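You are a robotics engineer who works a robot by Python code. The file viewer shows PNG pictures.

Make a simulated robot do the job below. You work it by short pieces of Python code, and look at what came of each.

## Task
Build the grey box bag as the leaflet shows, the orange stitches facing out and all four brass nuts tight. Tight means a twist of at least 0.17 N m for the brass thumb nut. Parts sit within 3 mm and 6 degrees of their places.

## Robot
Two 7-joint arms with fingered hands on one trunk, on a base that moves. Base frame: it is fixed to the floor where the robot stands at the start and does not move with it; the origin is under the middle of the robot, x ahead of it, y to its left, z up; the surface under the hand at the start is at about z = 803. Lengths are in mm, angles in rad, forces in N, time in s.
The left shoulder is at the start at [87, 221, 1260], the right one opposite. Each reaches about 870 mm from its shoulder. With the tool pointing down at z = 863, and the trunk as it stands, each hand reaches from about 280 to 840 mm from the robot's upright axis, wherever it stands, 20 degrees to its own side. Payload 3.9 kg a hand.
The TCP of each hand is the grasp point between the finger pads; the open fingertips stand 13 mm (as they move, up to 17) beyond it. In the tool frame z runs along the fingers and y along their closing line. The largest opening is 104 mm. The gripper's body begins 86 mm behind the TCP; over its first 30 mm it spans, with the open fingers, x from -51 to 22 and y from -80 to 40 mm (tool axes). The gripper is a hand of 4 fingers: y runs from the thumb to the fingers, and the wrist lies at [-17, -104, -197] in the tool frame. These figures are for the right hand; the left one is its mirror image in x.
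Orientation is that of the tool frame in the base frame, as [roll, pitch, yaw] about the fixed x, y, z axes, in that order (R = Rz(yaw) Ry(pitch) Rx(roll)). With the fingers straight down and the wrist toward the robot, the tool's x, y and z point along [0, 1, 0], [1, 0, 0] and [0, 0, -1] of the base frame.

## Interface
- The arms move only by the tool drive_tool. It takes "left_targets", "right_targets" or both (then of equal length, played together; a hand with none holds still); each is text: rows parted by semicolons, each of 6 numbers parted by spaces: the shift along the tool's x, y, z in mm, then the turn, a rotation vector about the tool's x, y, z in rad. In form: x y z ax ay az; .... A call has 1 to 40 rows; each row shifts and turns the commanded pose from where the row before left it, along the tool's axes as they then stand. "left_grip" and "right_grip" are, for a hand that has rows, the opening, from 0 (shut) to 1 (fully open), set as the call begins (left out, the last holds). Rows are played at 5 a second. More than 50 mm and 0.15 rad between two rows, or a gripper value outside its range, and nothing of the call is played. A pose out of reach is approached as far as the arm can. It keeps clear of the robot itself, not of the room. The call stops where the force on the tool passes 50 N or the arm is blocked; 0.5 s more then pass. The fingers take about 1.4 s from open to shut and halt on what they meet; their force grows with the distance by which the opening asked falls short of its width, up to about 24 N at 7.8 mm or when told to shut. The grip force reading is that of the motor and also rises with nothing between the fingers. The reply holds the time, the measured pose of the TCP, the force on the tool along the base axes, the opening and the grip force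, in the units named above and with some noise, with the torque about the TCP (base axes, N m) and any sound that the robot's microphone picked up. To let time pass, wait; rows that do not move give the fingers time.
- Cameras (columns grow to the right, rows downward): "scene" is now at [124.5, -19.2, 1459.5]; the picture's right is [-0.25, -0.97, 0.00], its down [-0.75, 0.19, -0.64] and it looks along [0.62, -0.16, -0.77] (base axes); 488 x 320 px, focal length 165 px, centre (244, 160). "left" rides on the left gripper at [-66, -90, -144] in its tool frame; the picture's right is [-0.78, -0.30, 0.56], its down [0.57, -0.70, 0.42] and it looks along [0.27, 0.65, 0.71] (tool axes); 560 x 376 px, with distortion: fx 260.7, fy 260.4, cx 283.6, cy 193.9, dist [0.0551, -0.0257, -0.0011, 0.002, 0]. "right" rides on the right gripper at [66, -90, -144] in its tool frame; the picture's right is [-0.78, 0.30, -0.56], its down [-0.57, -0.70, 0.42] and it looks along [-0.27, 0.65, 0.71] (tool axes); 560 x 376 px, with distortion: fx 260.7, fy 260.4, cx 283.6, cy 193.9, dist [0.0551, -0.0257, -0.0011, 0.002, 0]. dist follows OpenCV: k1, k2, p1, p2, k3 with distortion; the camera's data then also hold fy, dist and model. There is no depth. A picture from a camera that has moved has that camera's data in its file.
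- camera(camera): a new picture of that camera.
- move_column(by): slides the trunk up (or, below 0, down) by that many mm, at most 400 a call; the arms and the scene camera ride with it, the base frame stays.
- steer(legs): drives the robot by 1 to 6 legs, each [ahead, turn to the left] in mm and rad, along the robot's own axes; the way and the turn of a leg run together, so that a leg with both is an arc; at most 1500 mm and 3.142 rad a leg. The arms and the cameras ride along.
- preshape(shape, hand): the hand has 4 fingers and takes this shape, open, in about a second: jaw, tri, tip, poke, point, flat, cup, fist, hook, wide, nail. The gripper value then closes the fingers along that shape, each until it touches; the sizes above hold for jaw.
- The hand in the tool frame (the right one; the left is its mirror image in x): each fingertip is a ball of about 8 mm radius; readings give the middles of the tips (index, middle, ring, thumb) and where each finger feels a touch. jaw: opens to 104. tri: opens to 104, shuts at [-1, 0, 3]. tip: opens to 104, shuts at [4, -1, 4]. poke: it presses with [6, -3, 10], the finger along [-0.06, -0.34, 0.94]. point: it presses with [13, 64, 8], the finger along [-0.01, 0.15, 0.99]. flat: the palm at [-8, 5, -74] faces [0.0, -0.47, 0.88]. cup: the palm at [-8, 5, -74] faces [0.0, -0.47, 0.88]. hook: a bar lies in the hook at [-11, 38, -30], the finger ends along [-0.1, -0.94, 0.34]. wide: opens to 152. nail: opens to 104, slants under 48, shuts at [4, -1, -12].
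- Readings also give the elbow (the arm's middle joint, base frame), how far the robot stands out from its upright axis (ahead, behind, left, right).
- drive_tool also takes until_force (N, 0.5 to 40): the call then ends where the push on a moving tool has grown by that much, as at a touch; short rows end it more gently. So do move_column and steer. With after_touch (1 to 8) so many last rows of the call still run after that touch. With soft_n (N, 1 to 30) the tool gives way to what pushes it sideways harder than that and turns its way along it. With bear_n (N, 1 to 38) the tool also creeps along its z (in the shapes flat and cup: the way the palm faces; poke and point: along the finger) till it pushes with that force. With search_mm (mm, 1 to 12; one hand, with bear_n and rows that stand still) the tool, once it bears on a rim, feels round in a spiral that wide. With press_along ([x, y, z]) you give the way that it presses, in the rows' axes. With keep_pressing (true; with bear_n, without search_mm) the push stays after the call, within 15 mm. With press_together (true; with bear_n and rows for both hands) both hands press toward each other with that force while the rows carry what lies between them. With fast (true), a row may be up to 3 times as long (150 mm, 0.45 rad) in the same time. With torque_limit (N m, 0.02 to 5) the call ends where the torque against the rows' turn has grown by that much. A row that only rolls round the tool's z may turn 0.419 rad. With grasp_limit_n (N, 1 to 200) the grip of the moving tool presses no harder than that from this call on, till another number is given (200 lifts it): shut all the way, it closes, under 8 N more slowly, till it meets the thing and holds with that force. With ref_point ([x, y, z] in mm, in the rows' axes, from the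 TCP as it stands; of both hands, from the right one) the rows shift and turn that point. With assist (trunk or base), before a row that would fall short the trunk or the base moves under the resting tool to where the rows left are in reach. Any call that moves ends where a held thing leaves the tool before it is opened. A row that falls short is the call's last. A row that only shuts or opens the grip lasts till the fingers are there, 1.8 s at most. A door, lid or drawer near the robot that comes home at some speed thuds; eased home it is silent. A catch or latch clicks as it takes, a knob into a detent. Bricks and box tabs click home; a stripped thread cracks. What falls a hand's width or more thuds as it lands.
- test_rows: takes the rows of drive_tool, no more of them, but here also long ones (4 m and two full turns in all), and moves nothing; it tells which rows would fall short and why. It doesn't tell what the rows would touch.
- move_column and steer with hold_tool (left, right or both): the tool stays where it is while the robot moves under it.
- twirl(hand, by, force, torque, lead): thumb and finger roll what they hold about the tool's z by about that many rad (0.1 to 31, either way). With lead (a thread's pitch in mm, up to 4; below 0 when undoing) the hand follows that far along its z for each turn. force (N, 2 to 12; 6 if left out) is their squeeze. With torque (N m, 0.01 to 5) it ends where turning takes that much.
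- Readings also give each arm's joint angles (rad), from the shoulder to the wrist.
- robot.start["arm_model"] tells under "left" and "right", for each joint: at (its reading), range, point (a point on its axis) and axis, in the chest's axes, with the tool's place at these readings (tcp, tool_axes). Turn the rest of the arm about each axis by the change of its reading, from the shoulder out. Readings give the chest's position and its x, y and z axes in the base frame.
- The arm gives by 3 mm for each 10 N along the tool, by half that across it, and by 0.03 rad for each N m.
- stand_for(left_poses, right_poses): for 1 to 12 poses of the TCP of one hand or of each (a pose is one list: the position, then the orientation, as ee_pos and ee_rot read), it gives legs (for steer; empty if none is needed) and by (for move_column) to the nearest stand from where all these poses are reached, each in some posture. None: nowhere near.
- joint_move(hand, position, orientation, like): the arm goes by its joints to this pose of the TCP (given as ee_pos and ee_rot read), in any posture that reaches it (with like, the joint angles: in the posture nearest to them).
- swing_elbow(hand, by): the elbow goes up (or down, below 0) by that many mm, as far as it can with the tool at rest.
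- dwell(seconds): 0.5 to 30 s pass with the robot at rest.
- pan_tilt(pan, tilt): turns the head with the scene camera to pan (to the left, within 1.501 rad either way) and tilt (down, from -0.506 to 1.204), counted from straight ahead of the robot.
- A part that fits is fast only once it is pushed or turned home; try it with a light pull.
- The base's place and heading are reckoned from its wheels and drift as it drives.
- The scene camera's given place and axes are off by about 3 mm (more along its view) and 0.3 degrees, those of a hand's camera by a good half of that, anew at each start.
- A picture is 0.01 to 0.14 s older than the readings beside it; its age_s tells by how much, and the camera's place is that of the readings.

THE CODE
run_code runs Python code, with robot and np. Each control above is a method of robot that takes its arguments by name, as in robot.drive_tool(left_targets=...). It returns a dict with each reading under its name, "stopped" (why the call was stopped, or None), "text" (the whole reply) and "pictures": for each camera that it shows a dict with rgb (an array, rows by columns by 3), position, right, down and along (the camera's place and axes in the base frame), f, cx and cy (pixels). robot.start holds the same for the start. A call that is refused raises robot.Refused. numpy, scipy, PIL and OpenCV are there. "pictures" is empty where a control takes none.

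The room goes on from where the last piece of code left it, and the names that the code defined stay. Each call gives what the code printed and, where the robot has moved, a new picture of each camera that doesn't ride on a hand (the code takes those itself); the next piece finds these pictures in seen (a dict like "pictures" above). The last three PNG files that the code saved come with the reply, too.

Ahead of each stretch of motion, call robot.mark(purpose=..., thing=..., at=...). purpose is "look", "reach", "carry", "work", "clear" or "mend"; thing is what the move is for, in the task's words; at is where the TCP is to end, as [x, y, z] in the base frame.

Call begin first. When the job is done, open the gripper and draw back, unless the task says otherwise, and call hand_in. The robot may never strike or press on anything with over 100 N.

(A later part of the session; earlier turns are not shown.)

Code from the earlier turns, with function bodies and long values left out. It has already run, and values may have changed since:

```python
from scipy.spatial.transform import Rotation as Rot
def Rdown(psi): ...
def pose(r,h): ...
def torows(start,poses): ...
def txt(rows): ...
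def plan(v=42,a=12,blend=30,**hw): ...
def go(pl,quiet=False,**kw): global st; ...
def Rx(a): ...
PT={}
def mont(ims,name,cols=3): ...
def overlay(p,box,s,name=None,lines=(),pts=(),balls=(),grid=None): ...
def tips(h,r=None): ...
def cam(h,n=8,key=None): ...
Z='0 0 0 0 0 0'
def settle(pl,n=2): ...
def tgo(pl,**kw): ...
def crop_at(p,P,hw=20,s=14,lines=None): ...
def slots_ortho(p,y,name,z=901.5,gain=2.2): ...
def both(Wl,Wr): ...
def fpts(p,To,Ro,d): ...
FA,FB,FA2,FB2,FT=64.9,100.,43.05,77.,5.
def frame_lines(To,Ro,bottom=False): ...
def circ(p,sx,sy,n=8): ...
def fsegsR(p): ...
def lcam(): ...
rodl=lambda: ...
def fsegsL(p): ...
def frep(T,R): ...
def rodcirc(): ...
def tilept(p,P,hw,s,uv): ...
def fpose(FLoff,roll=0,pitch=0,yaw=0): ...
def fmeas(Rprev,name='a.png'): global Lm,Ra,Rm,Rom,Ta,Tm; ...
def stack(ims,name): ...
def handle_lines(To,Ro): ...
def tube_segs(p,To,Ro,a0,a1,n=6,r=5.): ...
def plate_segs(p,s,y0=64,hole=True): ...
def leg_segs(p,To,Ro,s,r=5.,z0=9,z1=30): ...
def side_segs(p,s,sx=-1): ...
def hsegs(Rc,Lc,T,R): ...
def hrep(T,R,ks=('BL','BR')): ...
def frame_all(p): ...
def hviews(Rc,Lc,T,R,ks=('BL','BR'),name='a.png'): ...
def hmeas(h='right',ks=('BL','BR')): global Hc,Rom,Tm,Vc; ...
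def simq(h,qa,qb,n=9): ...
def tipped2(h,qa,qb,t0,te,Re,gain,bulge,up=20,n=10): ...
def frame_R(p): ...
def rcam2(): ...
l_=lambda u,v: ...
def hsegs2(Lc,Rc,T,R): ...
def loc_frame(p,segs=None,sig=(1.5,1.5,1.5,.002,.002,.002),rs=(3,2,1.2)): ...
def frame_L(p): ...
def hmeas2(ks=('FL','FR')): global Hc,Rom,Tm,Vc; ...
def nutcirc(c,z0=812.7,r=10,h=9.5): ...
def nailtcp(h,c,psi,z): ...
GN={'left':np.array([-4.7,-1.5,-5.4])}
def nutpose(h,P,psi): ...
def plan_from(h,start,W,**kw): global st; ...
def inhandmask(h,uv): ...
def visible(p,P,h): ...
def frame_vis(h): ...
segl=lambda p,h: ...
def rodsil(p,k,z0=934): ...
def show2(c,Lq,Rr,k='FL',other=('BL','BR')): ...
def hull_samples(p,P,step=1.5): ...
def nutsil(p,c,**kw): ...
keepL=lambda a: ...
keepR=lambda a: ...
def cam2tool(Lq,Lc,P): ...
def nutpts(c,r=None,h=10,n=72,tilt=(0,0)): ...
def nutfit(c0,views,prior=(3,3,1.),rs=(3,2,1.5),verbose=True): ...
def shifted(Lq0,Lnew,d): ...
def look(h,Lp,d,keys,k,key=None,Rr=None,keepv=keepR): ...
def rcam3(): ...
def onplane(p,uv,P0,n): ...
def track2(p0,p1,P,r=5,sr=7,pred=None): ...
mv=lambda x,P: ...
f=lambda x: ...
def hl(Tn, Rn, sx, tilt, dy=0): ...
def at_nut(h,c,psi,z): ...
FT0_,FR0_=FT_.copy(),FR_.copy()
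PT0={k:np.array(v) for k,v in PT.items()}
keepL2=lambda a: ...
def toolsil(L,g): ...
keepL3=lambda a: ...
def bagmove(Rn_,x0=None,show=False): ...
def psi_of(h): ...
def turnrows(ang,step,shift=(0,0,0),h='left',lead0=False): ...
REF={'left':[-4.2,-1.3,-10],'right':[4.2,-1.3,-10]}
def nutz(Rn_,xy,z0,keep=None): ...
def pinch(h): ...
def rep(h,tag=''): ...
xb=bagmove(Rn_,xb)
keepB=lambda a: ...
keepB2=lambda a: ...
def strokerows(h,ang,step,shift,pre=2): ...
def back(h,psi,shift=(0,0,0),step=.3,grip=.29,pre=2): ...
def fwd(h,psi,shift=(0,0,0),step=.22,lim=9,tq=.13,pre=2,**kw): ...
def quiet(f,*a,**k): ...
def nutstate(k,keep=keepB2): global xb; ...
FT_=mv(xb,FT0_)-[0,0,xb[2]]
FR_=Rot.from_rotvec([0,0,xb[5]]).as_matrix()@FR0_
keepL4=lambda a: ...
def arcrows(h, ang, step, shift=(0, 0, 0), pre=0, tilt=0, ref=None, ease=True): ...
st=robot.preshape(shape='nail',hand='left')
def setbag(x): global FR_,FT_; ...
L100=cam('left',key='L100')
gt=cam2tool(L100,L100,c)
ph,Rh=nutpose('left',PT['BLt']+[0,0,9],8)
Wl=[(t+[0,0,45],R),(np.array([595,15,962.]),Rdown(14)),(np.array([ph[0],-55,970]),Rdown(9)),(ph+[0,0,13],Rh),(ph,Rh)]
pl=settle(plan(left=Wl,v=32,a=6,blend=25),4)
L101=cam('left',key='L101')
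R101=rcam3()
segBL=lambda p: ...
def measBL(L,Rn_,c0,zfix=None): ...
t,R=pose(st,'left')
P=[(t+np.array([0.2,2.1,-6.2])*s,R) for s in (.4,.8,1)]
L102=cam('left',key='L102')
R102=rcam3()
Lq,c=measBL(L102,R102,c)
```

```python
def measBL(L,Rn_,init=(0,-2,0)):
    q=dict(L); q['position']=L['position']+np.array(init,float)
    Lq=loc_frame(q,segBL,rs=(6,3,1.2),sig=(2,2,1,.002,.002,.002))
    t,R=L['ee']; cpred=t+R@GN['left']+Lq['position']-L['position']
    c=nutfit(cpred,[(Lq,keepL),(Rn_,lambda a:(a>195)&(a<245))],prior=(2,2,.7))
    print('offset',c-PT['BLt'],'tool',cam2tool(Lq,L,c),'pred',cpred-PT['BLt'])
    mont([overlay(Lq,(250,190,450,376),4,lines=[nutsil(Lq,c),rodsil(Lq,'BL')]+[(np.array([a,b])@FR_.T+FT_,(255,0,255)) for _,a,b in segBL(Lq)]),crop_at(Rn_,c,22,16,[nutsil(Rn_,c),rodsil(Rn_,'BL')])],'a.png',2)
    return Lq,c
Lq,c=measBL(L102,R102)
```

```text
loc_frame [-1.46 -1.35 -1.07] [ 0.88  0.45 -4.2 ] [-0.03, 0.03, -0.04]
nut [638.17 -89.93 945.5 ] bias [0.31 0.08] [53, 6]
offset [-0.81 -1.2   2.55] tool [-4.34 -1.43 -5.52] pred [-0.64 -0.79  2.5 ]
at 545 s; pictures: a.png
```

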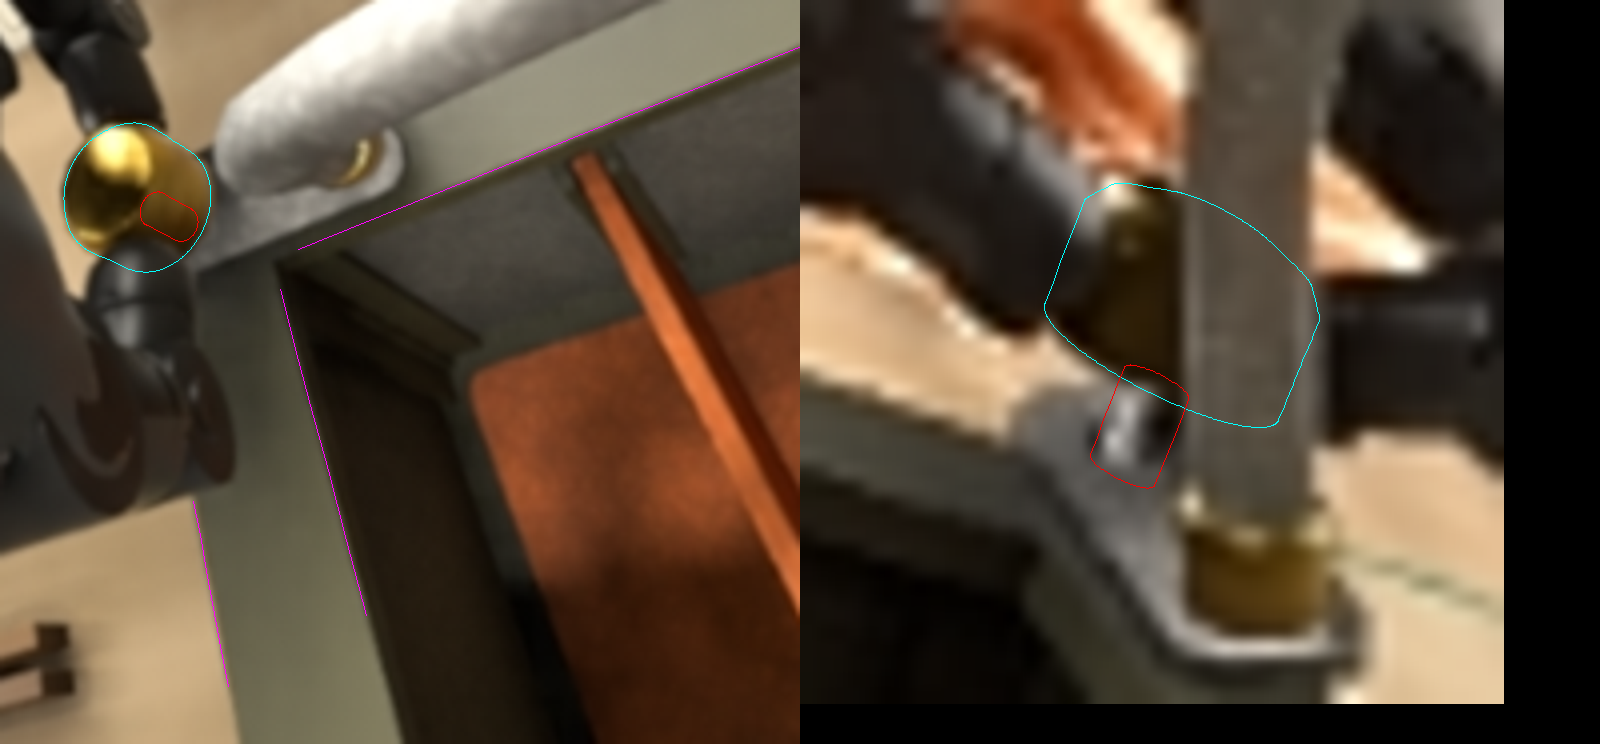

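```python
t,R=pose(st,'left')
P=[(t+[0.6,0.8,-z],R) for z in (1,2,3.2,4.4,5.6,6.8,8,9,10)]
go({'left_targets':txt(torows((t,R),P))},until_force=2,quiet=True); rep('left'); print(st['left_fingertips'],st.get('left_touch'))
L103=cam('left',key='L103'); R103=rcam3(); Lq,c=measBL(L103,R103)
overlay(R103,(130,30,280,200),6,'r.png',lines=hl(FT_,FR_,1,0))
```

```text
t 547.7 psi 7.8 pinch [639.4 -86.  932.3] F [-0.2, -0.7, 0.2] M [-0.02, -0.03, -0.01] w 16.9 g 4.8 stopped in row 9 (left hand): the force on the tool changed by as much as was asked; the commanded pose now lies on the row's line, as far along as the tool got 
[[-8.5, 14.1, -12.3], [11.3, -3.4, -54.9], [30.1, -5.5, -61.9], [-0.4, -18.0, -14.2]] [[-8.0, 7.9, -11.1], None, None, [-1.8, -12.6, -13.0]]
tracked ['rackA', 'brFR', 'brBR', 'lfTL']
locate [-0.08 -0.16 -0.02 -0.07 -0.01  0.01] [0.1  0.09 0.12 0.11]
loc_frame [-0.5  -1.27 -0.02] [ 1.56  0.36 -4.75] [-0.03, -0.01, 0.01]
nut [639.62 -89.57 938.05] bias [ 0.21 -0.01] [53, 5]
offset [ 0.65 -0.83 -4.91] tool [-3.78 -0.8  -5.66] pred [ 0.21 -1.11 -5.15]
at 549 s; pictures: scene, a.png, r.png
```

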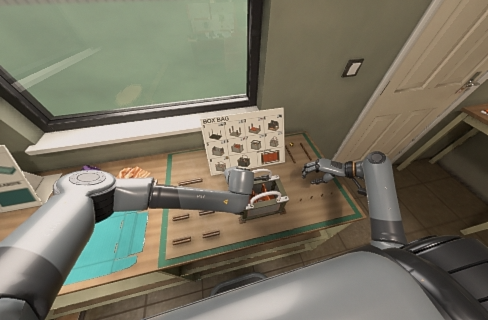

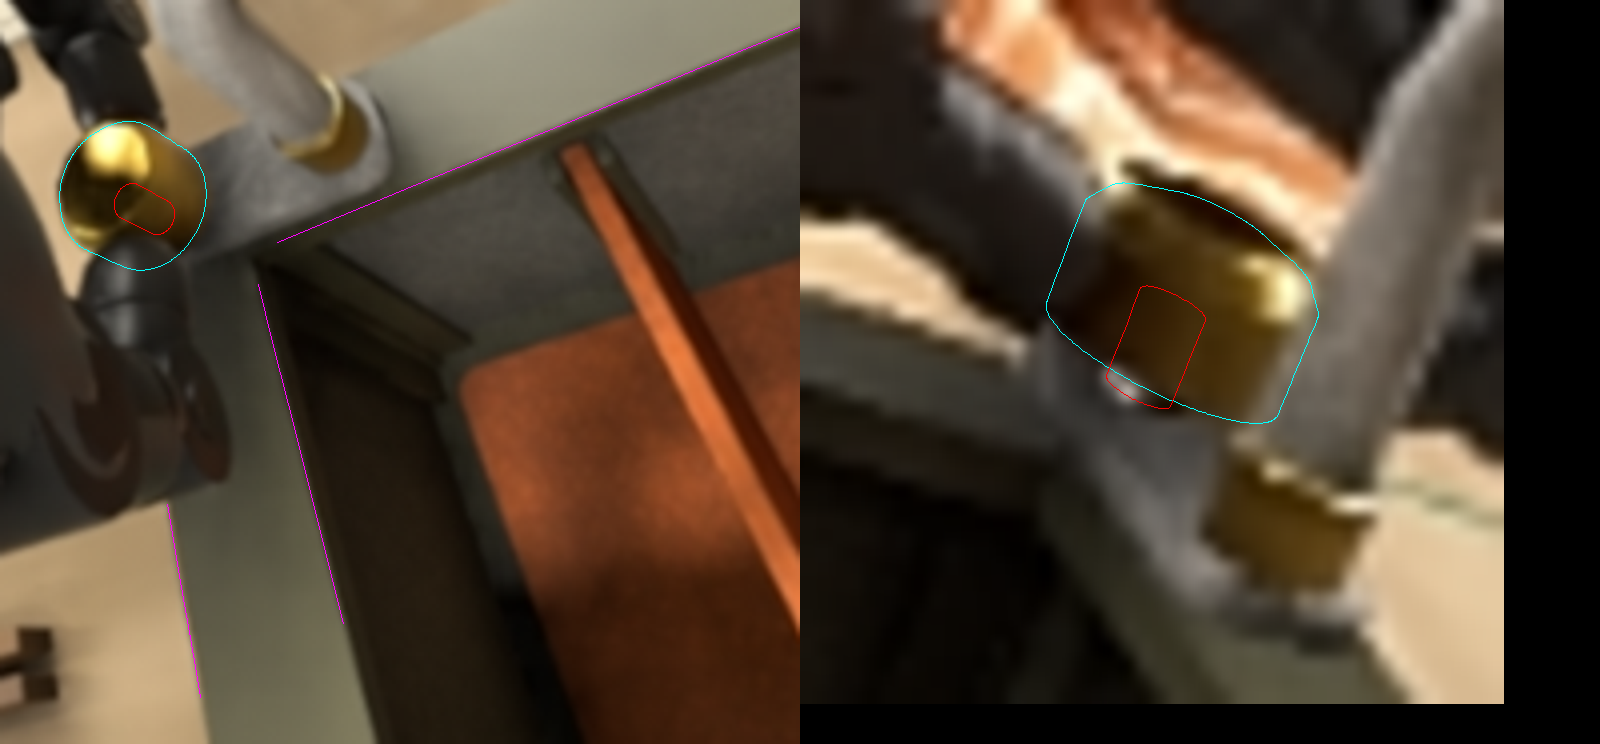

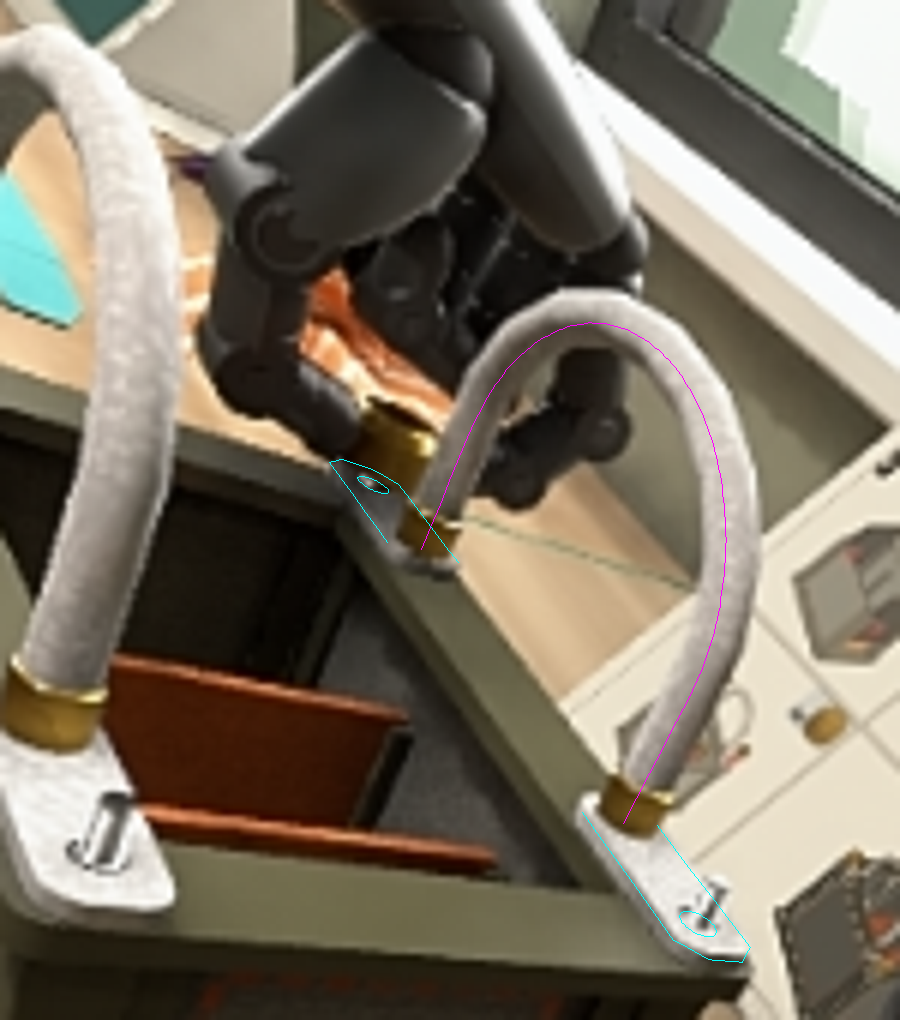

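```python
REF['left']=[-4.0,-1.0,-10]
robot.mark(purpose='work',thing='brass nut',at=(pose(st,'left')[0]).tolist())
go({'left_targets':strokerows('left',np.radians(46),.12,(0,-0.5,0),pre=2)},ref_point=REF['left'],bear_n=2,torque_limit=.12,quiet=True); rep('left','start')
assert not st['stopped']
def Rtip(h,psi,mid):
    return Rdown(mid)@Rx(-3)@Rot.from_rotvec([0,0,np.radians(mid-psi)]).as_matrix()
def path_about(h,ref,c1,R1,zprof,rprof):
    t,R=pose(st,h); ref=np.array(ref,float); c0=t+R@ref; rv=Rot.from_matrix(R1@R.T).as_rotvec(); P=[]
    for s,a in zip(zprof,rprof):
        Rn=Rot.from_rotvec(rv*a).as_matrix()@R; c_=c0+(np.array(c1)-c0)*[a,a,s]; P.append((c_-Rn@ref,Rn))
    return txt(torows((t,R),P))
cn=np.array([639.2,-86.6])   # the nut's axis in this arm's readings
rows=path_about('left',[-4,-1,0],[*cn,953],Rtip('left',15,2),[0,.01,.1,.3,.55,.78,.93,1,1,1],[.01,.02,.08,.2,.35,.5,.65,.8,.93,1])
go({'left_targets':rows},left_grip=0.29,quiet=True); rep('left','up')
st=robot.preshape(shape='tip',hand='left')
REF['left']=[-3.9,-1.0,3]
rows=path_about('left',[-3.9,-1,0],[*cn,947.5],Rtip('left',50,2),[0,0,0,.05,.3,.6,.9,1],[.06,.2,.38,.56,.74,.88,.97,1])
go({'left_targets':rows+'; '+Z},left_grip=0.28,quiet=True); rep('left','down'); print(st['left_fingertips'],tips('left')[[0,3]],st.get('left_touch'))
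L104=cam('left',key='L104'); R104=rcam3(); xb=bagmove(R104,xb); setbag(xb)
overlay(L104,(0,0,560,376),2.5,'l.png',lines=[nutsil(L104,PT['BLt']-[0,0,5.5])]+segl(L104,'left'))
overlay(R104,(130,30,280,200),6,'r.png',lines=[nutsil(R104,PT['BLt']-[0,0,5.5])],balls=[(c_,7.5) for c_ in tips('left')[[0,3]]])
```

```text
start t 551.3 psi -38.0 pinch [639.5 -86.9 932.5] F [1.8, -0.7, 1.1] M [-0.01, 0.0, 0.04] w 17.2 g 4.8  
up t 553.8 psi 14.8 pinch [639.3 -86.8 953.1] F [-0.2, 0.1, -0.1] M [-0.01, -0.03, 0.01] w 30.8 g 0.0  
down t 556.7 psi 50.2 pinch [638.1 -86.3 946.3] F [-0.4, 0.1, -0.5] M [-0.02, -0.01, 0.03] w 30.5 g 0.1  
[[-8.9, 21.3, 3.9], [10.8, -3.6, -45.6], [29.8, -6.6, -53.5], [1.0, -23.6, 1.6]] [[ 656.47  -72.34  943.47]
 [ 620.02 -100.46  943.65]] None
tracked ['rackA', 'brFR', 'brBR', 'lfTL']
locate [-0.02 -0.15 -0.03 -0.07 -0.04 -0.04] [0.05 0.09 0.06 0.09]
bag [-1.33 -1.46  0.29 -0.09 -0.08 -0.19] 10
FL [-1.  -1.3  0. ] tip [533.3 -85.1 943.3]; FR [-1.6 -1.2  0.3] tip [ 526.4 -260.9  943.4]; BL [-1.  -1.7  0.2] tip [639.3 -88.6 943.2]; BR [-1.7 -1.7  0.5] tip [ 632.5 -265.   943.5];
at 557 s; pictures: scene, l.png, r.png
```

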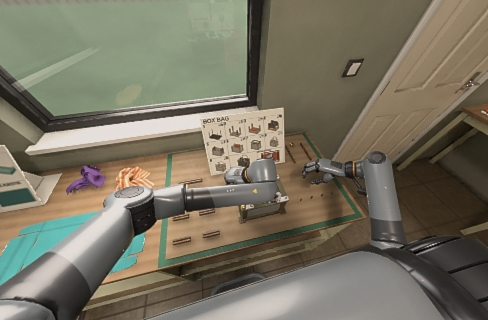

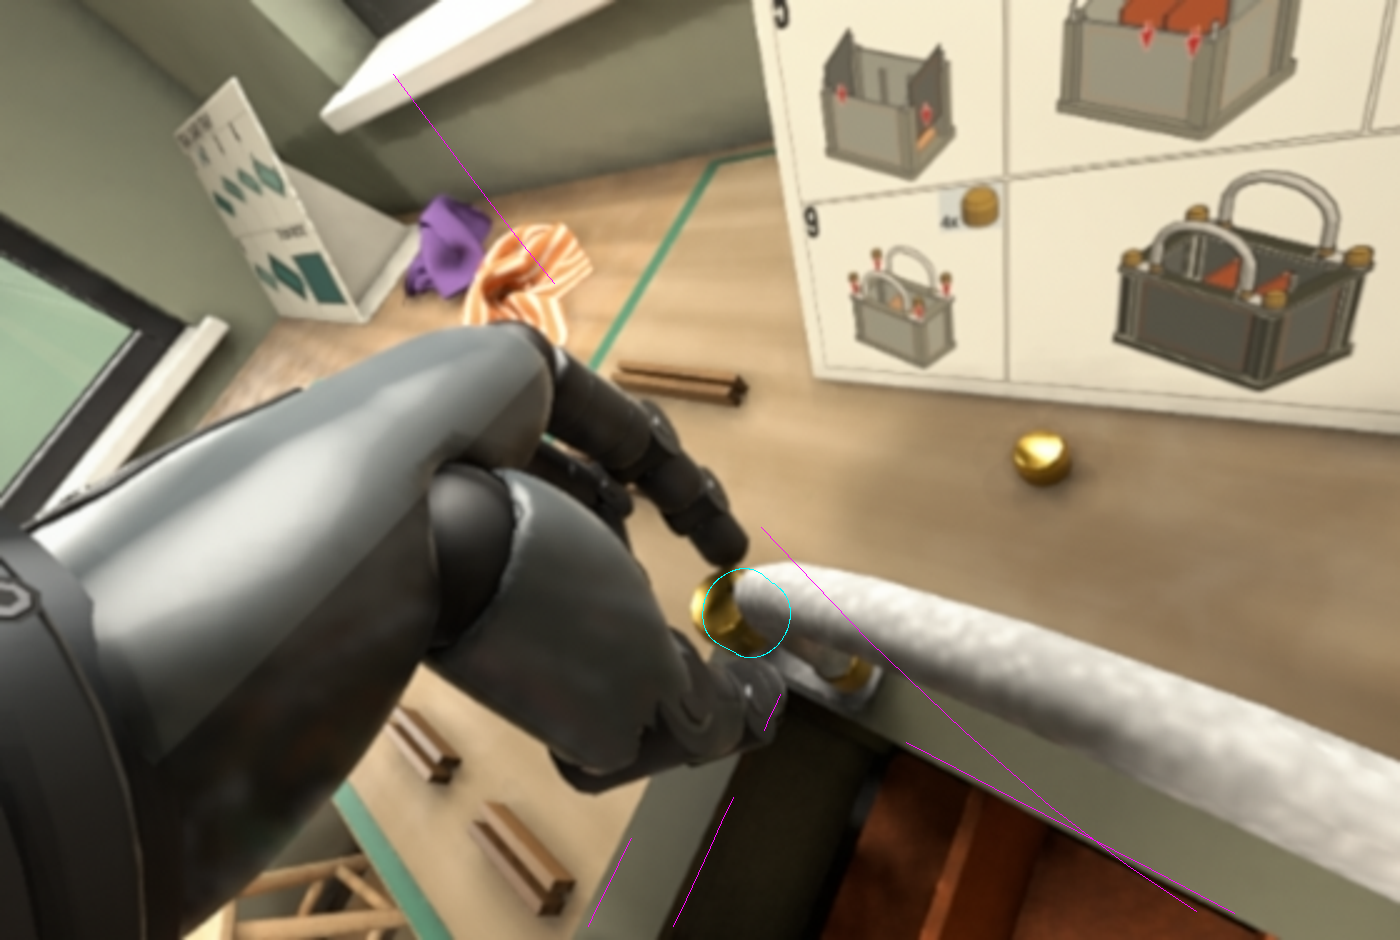

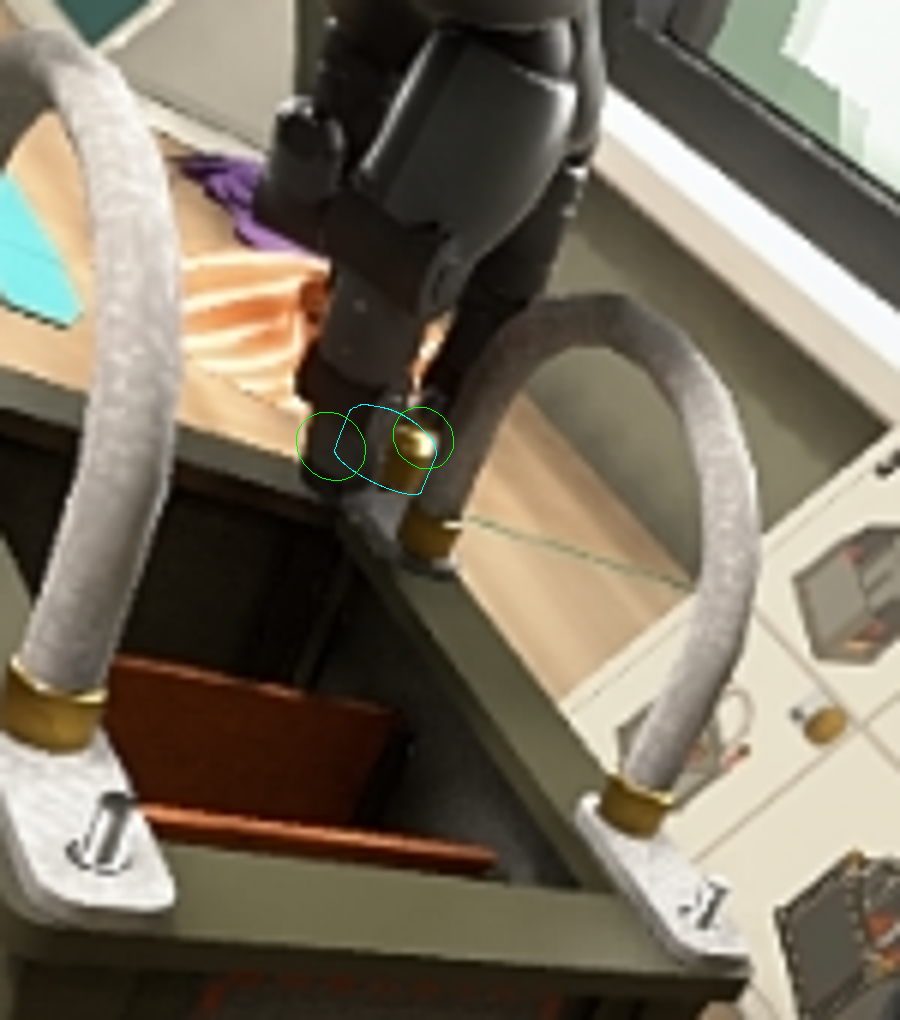

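```python
def frame_vis2(h,edges=None):
    f0=frame_vis(h)
    def f(p):
        out=[]
        for _,a,b in f0(p):
            if a[0]>FA-1 and b[0]>FA-1: continue   # far outer edge: the leaflet confuses it
            W_=np.array([a,b])@FR_.T+FT_-p['position']; dep=W_@p['along']; lat=np.linalg.norm(W_-dep[:,None]*p['along'],axis=1)
            if (dep>0).all() and (lat<dep*1.45).all(): out.append((p,a,b))
        return out
    return f
def axis_in_tool(h,k,L=None,init=(0,-2,0),z=942,segs=None):
    L=L or cam(h,n=6); q=dict(L); q['position']=L['position']+np.array(init,float)
    Lq=loc_frame(q,segs or frame_vis2(h),rs=(6,3,1.2),sig=(2,2,1,.002,.002,.002))
    g=cam2tool(Lq,L,np.r_[PT[k+'t'][:2],z]); return g,Lq,L
g,Lq,_=axis_in_tool('left','BL',L104); print(g)
overlay(Lq,(240,180,560,376),4,'l.png',lines=[nutsil(Lq,PT['BLt']-[0,0,5.5])]+[(np.array([a,b])@FR_.T+FT_,(255,0,255)) for _,a,b in frame_vis2('left')(Lq)])
```

```text
loc_frame [ 0.54 -1.52  0.16] [ 0.1   0.13 -4.4 ] [-0.02, 0.03, -0.05]
[-3.1  -0.09  4.49]
at 557 s; pictures: l.png
```

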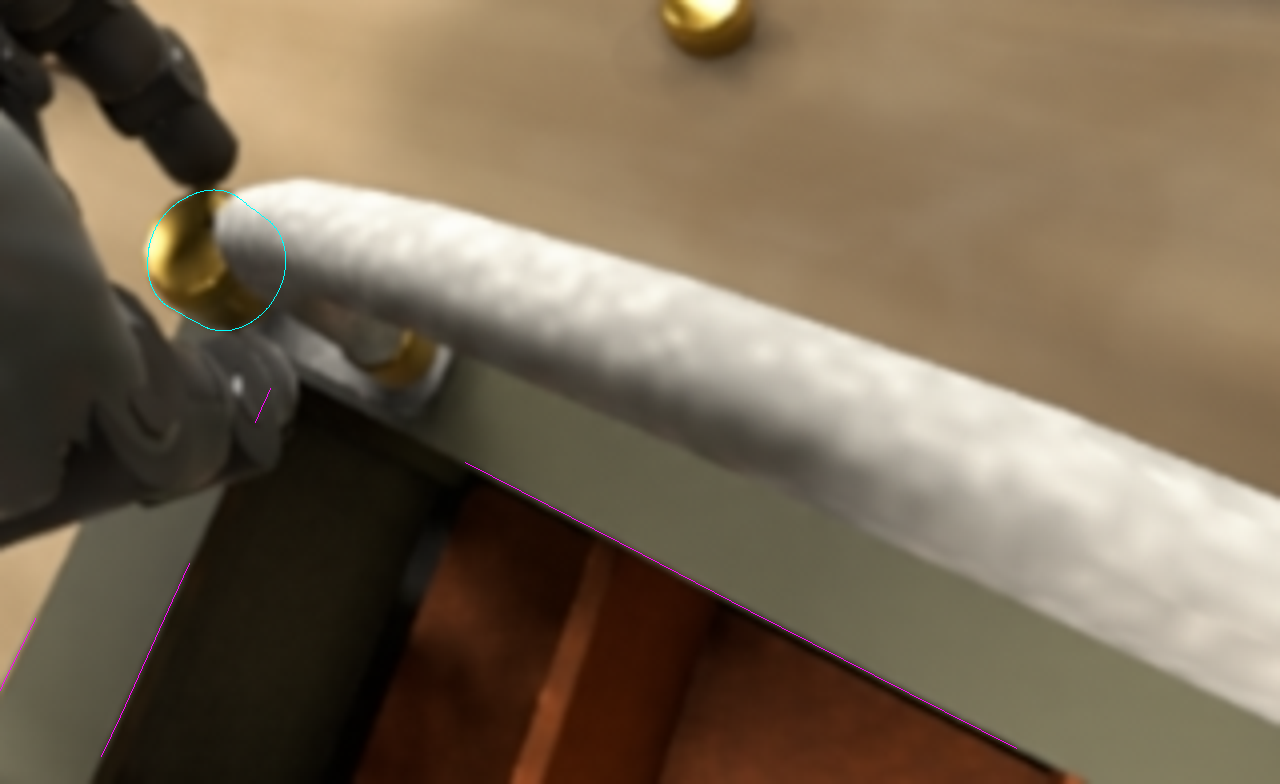

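```python
keepBL=lambda a:((a>200)&(a<275))
def tch(h): return [None if x is None else x for x in (st.get(h+'_touch') or [None]*4)][::3]
log=[]
fwd('left',-45,(0,0,-0.7),pre=3,step=.22,lim=9); rep('left','fwd '); print(tch('left'))
log.append((cam('left',n=4),nutstate('BL',keepBL)))
for i in range(2):
    if st['stopped']: break
    back('left',52,(0,1.3,0.7),pre=3,grip=.28); rep('left','back')
    fwd('left',-45,(0,-1.3,-0.7),pre=3,step=.22,lim=9); rep('left','fwd '); print(tch('left'))
    log.append((cam('left',n=4),nutstate('BL',keepBL)))
mont([overlay(l,(230,150,370,300),4,lines=[toolsil(l,[-3.9,-1,8.5])]) for l,_ in log]+[overlay(r,(165,70,235,135),8) for _,r in log],'a.png',len(log))
```

```text
fwd  t 559.7 psi -45.1 pinch [639.7 -85.6 946.7] F [0.1, -0.1, 0.1] M [-0.04, -0.05, 0.1] w 17.4 g 9.2  
[[-10.2, 11.8, 7.4], [-2.5, -10.4, 3.1]]
   bag [-1.54 -1.17  0.18 -0.13 -0.03 -0.11] nut below tip 6.68
back t 562.1 psi 52.2 pinch [639.1 -86.4 946.2] F [0.9, 1.0, -0.2] M [0.03, 0.02, 0.02] w 29.0 g 0.1  
fwd  t 564.8 psi -45.0 pinch [640.8 -86.  946.8] F [3.7, -1.3, -0.4] M [0.01, -0.07, 0.11] w 15.0 g 8.8  
[[-9.8, 11.2, 8.6], [-1.0, -11.0, 3.4]]
   bag [-1.45 -0.84  0.67 -0.04 -0.04  0.12] nut below tip 6.68
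back t 567.3 psi 52.0 pinch [639.  -86.  945.7] F [-0.6, 0.2, 0.4] M [0.03, 0.01, 0.02] w 28.8 g 0.1  
fwd  t 570.4 psi -44.8 pinch [640.9 -86.3 945.8] F [0.8, -0.8, -0.3] M [-0.02, -0.09, 0.12] w 13.2 g 8.8 stopped in row 12 (left hand): the torque grew by the amount asked; the commanded pose is now the measured one 
[[-10.3, 10.6, 9.0], [-2.1, -12.5, 3.1]]
   bag [-1.17 -0.67  0.21 -0.05 -0.02  0.08] nut below tip 6.97
at 570 s; pictures: scene, a.png
```

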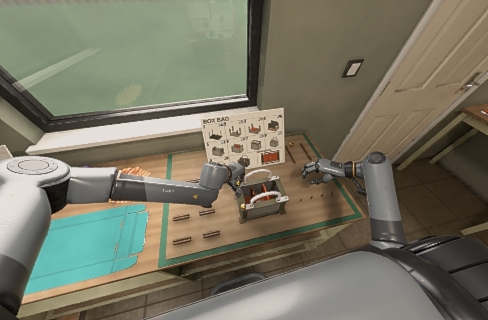

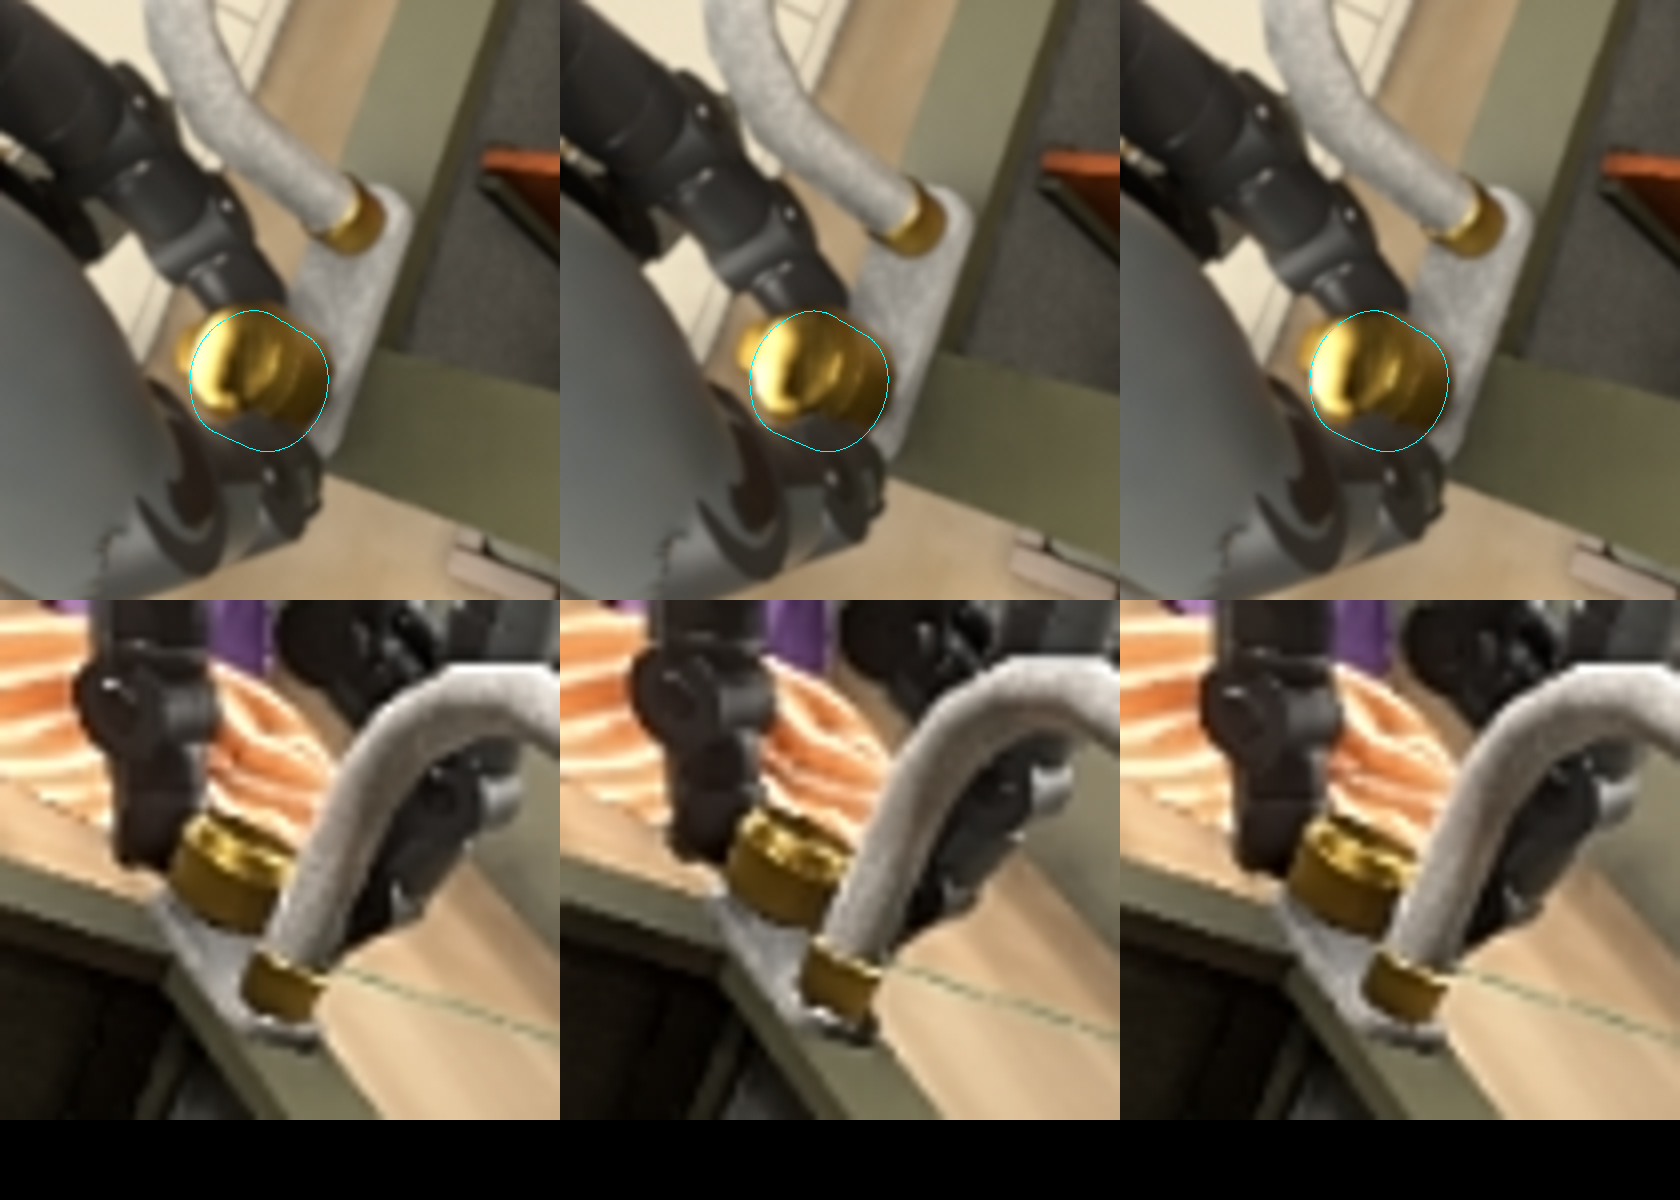

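```python
log=[]
for i in range(6):
    back('left',54,(-0.5,1.0,0),pre=3,grip=.28); rep('left','back')
    fwd('left',-26,(0.3,-1.0,0),pre=3,step=.22,lim=9); rep('left','fwd '); print(tch('left'))
    log.append((cam('left',n=4),nutstate('BL',keepBL)))
    if st['stopped'] or st['left_moment'][2]>.1: break
mont([overlay(l,(230,150,370,300),2.2,lines=[toolsil(l,[-3.9,-1,8.5])]) for l,_ in log]+[overlay(r,(165,70,235,135),4.4) for _,r in log],'a.png',len(log))
```

```text
back t 572.8 psi 54.2 pinch [640.3 -85.4 945. ] F [-0.7, -0.7, 0.1] M [0.02, 0.02, 0.01] w 26.7 g 0.1  
fwd  t 575.4 psi -26.2 pinch [638.2 -87.7 945.8] F [0.6, -1.6, -0.5] M [-0.02, 0.0, 0.01] w 12.8 g 8.8  
[[-6.4, 7.1, 4.4], [-1.2, -10.8, 3.4]]
   bag [-1.1  -0.23  0.27 -0.15  0.03  0.12] nut below tip 6.90
back t 577.6 psi 54.3 pinch [637.7 -84.4 946. ] F [-0.3, 0.4, 0.0] M [0.02, 0.0, 0.0] w 26.1 g 0.0  
fwd  t 580.6 psi -26.1 pinch [640.2 -87.  945.9] F [1.1, 0.2, -0.3] M [0.01, -0.05, 0.03] w 14.7 g 9.4  
[[-7.1, 8.3, 3.8], [0.0, -10.3, 3.5]]
   bag [-1.13 -0.54  0.38 -0.13 -0.02  0.07] nut below tip 6.94
back t 583.5 psi 53.9 pinch [640.  -86.3 946.3] F [-0.5, -0.2, -1.1] M [-0.01, 0.01, 0.02] w 28.9 g 0.0  
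fwd  t 586.3 psi -26.0 pinch [639.2 -85.2 946.2] F [0.3, -2.1, 0.0] M [0.01, -0.01, 0.02] w 16.4 g 3.8  
[[-7.0, 7.6, 4.5], [1.1, -11.4, 2.5]]
   bag [-1.19 -0.28  0.31 -0.11  0.01  0.13] nut below tip 7.20
back t 588.6 psi 53.9 pinch [639.1 -85.1 945.9] F [0.3, 0.0, 0.2] M [-0.01, -0.01, -0.01] w 27.9 g 0.0  
fwd  t 591.3 psi -26.1 pinch [638.8 -86.5 946.3] F [0.1, -1.5, 0.4] M [-0.02, 0.02, 0.02] w 13.6 g 8.0  
[[-6.0, 8.9, 3.8], [-1.7, -12.0, 2.7]]
   bag [-1.09 -0.07  0.21 -0.11  0.    0.11] nut below tip 7.12
back t 593.5 psi 54.3 pinch [638.9 -85.4 946. ] F [-0.5, -0.2, 0.2] M [0.02, 0.04, -0.02] w 28.1 g 0.0  
fwd  t 596.1 psi -26.3 pinch [637.7 -86.3 946.2] F [1.8, -3.1, -0.6] M [-0.03, -0.01, 0.02] w 14.1 g 9.5  
[[-6.9, 8.8, 4.2], [-0.4, -10.2, 2.1]]
   bag [-1.27 -0.33  0.59 -0.14 -0.02  0.17] nut below tip 7.74
back t 598.3 psi 54.1 pinch [638.  -84.2 947. ] F [-0.4, -0.6, 0.1] M [-0.01, 0.02, 0.04] w 31.6 g 0.1  
fwd  t 601.0 psi -26.3 pinch [638.8 -84.9 946.1] F [-1.5, -2.3, -0.8] M [0.0, -0.02, -0.01] w 18.0 g 9.5  
[[-6.8, 9.0, 3.5], [-1.1, -10.1, 2.2]]
   bag [-1.04 -0.14  0.28 -0.11 -0.01  0.15] nut below tip 7.73
at 601 s; pictures: scene, a.png
```

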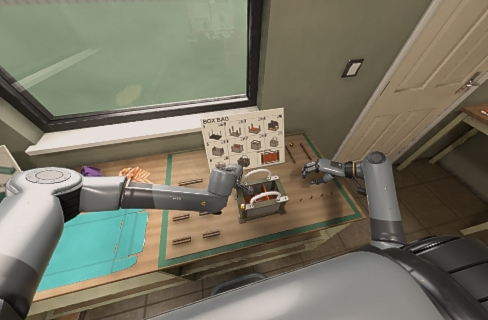

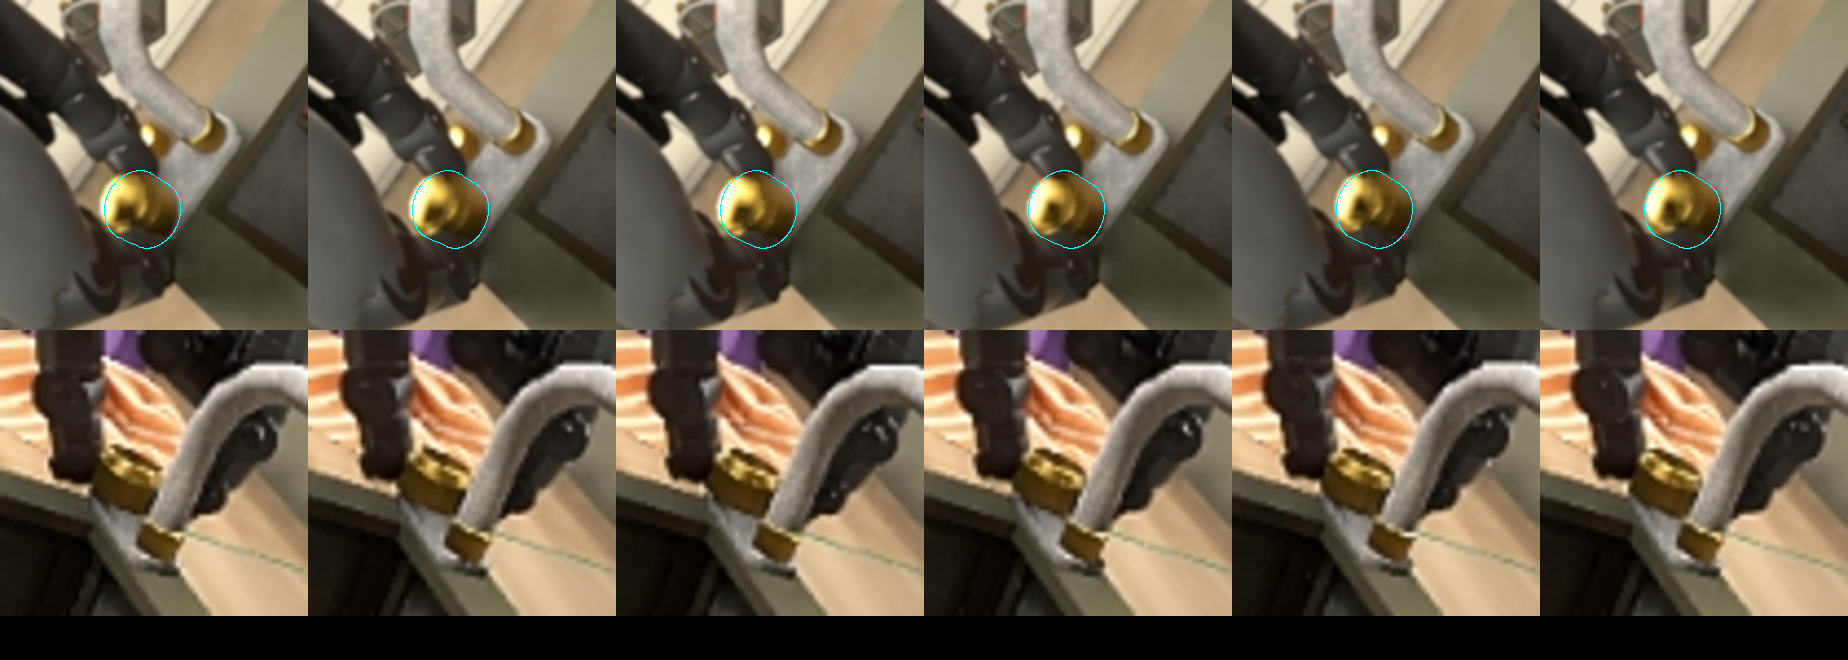

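```python
log=[]
for i in range(7):
    back('left',54,(-0.3,0.2 if i==0 else 1.0,-0.5 if i==3 else 0),pre=3,grip=.28); rep('left','back')
    fwd('left',-26,(0.3,-1.0,0),pre=3,step=.22,lim=9); rep('left','fwd '); print(tch('left'))
    log.append((cam('left',n=4),nutstate('BL',keepBL)))
    if st['stopped'] or st['left_moment'][2]>.09: break
mont([overlay(l,(230,150,370,300),3,lines=[toolsil(l,[-3.9,-1,8.5])]) for l,_ in log[-4:]]+[overlay(r,(165,70,235,135),6) for _,r in log[-4:]],'a.png',len(log[-4:]))
```

```text
back t 603.3 psi 54.6 pinch [639.  -84.1 945.9] F [-0.5, 0.1, 0.8] M [0.02, 0.0, 0.0] w 30.8 g 0.2  
fwd  t 606.2 psi -26.4 pinch [638.4 -85.9 945.6] F [0.5, -0.4, 0.0] M [-0.05, 0.0, 0.03] w 16.4 g 9.2  
[[-6.8, 9.1, 4.8], [-0.1, -11.4, 1.3]]
   bag [-0.95 -0.14  0.15 -0.05 -0.11  0.14] nut below tip 7.88
back t 609.0 psi 54.1 pinch [639.2 -85.2 946.2] F [-0.1, 0.1, -0.4] M [-0.01, 0.03, -0.01] w 28.7 g 0.1  
fwd  t 611.9 psi -26.3 pinch [639.1 -86.6 946.3] F [-0.1, -0.4, 0.2] M [0.01, -0.02, 0.03] w 16.2 g 9.7  
[[-7.6, 9.1, 4.1], [-0.2, -12.2, 3.2]]
   bag [-1.12 -0.3   0.25 -0.1  -0.05  0.18] nut below tip 8.02
back t 614.1 psi 54.5 pinch [638.7 -84.4 947.7] F [0.4, 0.1, 0.0] M [0.02, 0.02, -0.01] w 28.2 g 0.0  
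fwd  t 616.8 psi -26.2 pinch [638.6 -86.4 945. ] F [1.6, -0.9, 0.1] M [0.01, -0.01, 0.04] w 16.8 g 8.9  
[[-6.4, 9.0, 3.1], [-2.3, -12.4, 2.5]]
   bag [-1.08 -0.16  0.3  -0.18 -0.08  0.12] nut below tip 8.12
back t 619.0 psi 54.4 pinch [635.9 -85.7 945.5] F [0.8, -0.4, 0.9] M [0.03, -0.01, 0.01] w 30.1 g 0.1  
fwd  t 621.7 psi -26.4 pinch [638.6 -85.7 946.7] F [0.4, -0.7, -0.1] M [0.01, 0.02, 0.02] w 14.9 g 4.2  
[[-6.8, 8.5, 3.1], [-1.2, -10.6, 2.5]]
   bag [-1.28 -0.38  0.46 -0.12  0.06  0.12] nut below tip 8.46
back t 624.0 psi 54.2 pinch [638.8 -84.5 944.9] F [0.3, 0.1, -0.6] M [-0.04, -0.03, 0.03] w 27.1 g 0.0  
fwd  t 626.7 psi -26.3 pinch [638.1 -84.9 944.9] F [-0.6, 0.0, 0.0] M [0.01, 0.0, 0.03] w 15.7 g 9.0  
[[-8.1, 10.2, 2.5], [0.2, -10.0, 2.5]]
   bag [-1.04 -0.17  0.19 -0.03 -0.07  0.18] nut below tip 8.65
back t 629.0 psi 54.5 pinch [637.2 -82.3 945.3] F [-0.3, 0.3, 0.5] M [0.0, -0.03, 0.0] w 28.3 g 0.1  
fwd  t 631.6 psi -26.7 pinch [640.7 -84.6 945.7] F [5.3, 0.2, -0.5] M [-0.01, -0.05, 0.05] w 14.4 g 8.7  
[[-9.1, 9.7, 4.0], [-3.5, -11.5, 2.0]]
   bag [-1.58 -1.28  0.96 -0.09 -0.32  0.04] nut below tip 8.84
back t 634.2 psi 54.9 pinch [638.3 -83.5 944.7] F [0.7, -0.5, 0.2] M [0.01, 0.0, 0.0] w 30.6 g 0.0  
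fwd  t 636.7 psi -26.8 pinch [640.6 -84.3 945.9] F [4.4, -0.4, -0.1] M [-0.01, -0.03, 0.04] w 15.5 g 9.0  
[[-6.1, 8.3, 3.9], [0.3, -11.4, 3.2]]
   bag [-1.48 -0.97  0.66 -0.09 -0.22 -0.  ] nut below tip 9.08
at 637 s; pictures: scene, a.png
```

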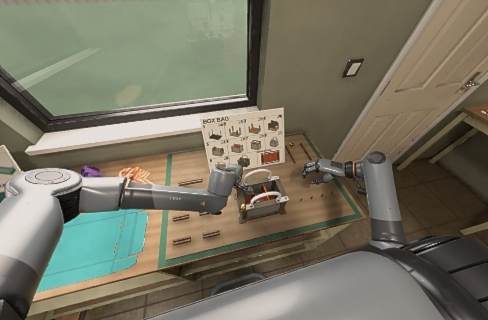

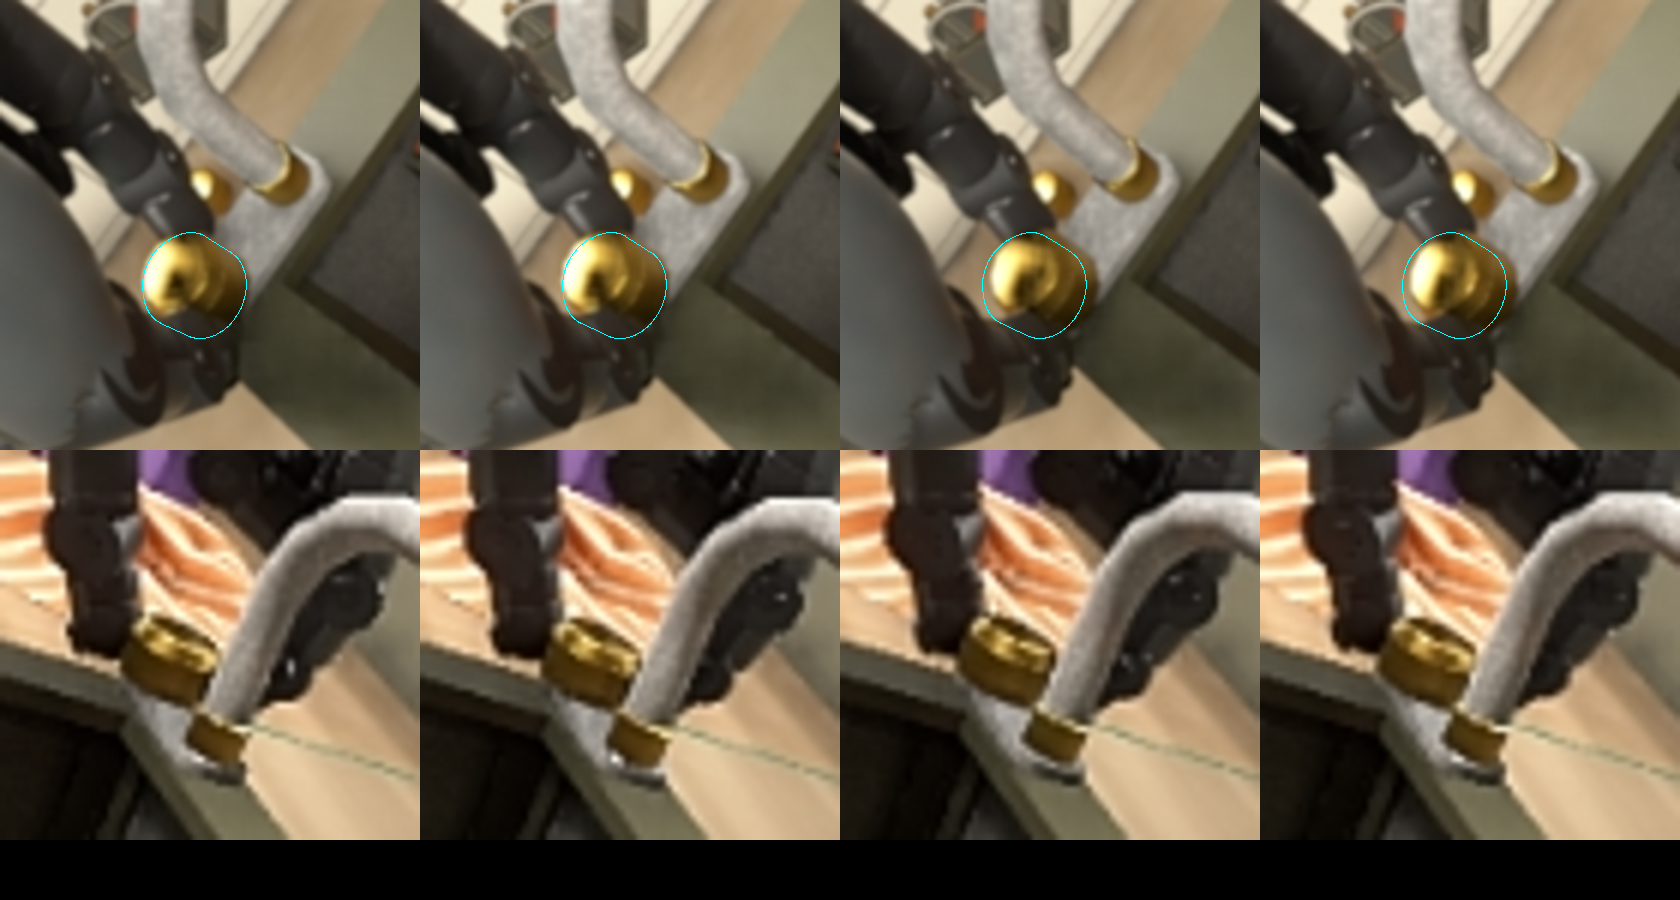

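```python
back('left',48,(-0.3,-0.6,-1.3),pre=3,grip=.29); rep('left','back'); print(tips('left')[[0,3]],tch('left'))
nutstate('BL',keepBL); setbag(xb)
g,Lq,L=axis_in_tool('left','BL',z=934); print(g)
overlay(Lq,(240,180,560,376),4,'l.png',lines=[nutsil(Lq,PT['BLt']-[0,0,9])]+[(np.array([a,b])@FR_.T+FT_,(255,0,255)) for _,a,b in frame_vis2('left')(Lq)])
```

```text
back t 638.9 psi 48.7 pinch [637.5 -84.7 943.2] F [-0.2, -0.1, -0.6] M [-0.01, 0.02, -0.04] w 30.5 g 0.2  
[[656.41 -70.9  941.14]
 [619.2  -99.95 939.73]] [None, None]
   bag [-1.18 -0.74  0.25 -0.07 -0.13  0.03] nut below tip 9.16
loc_frame [ 1.14 -0.58  0.12] [ 0.2  -0.06 -4.14] [-0.02, 0.03, -0.03]
[-3.74 -1.59  9.36]
at 639 s; pictures: scene, l.png
```

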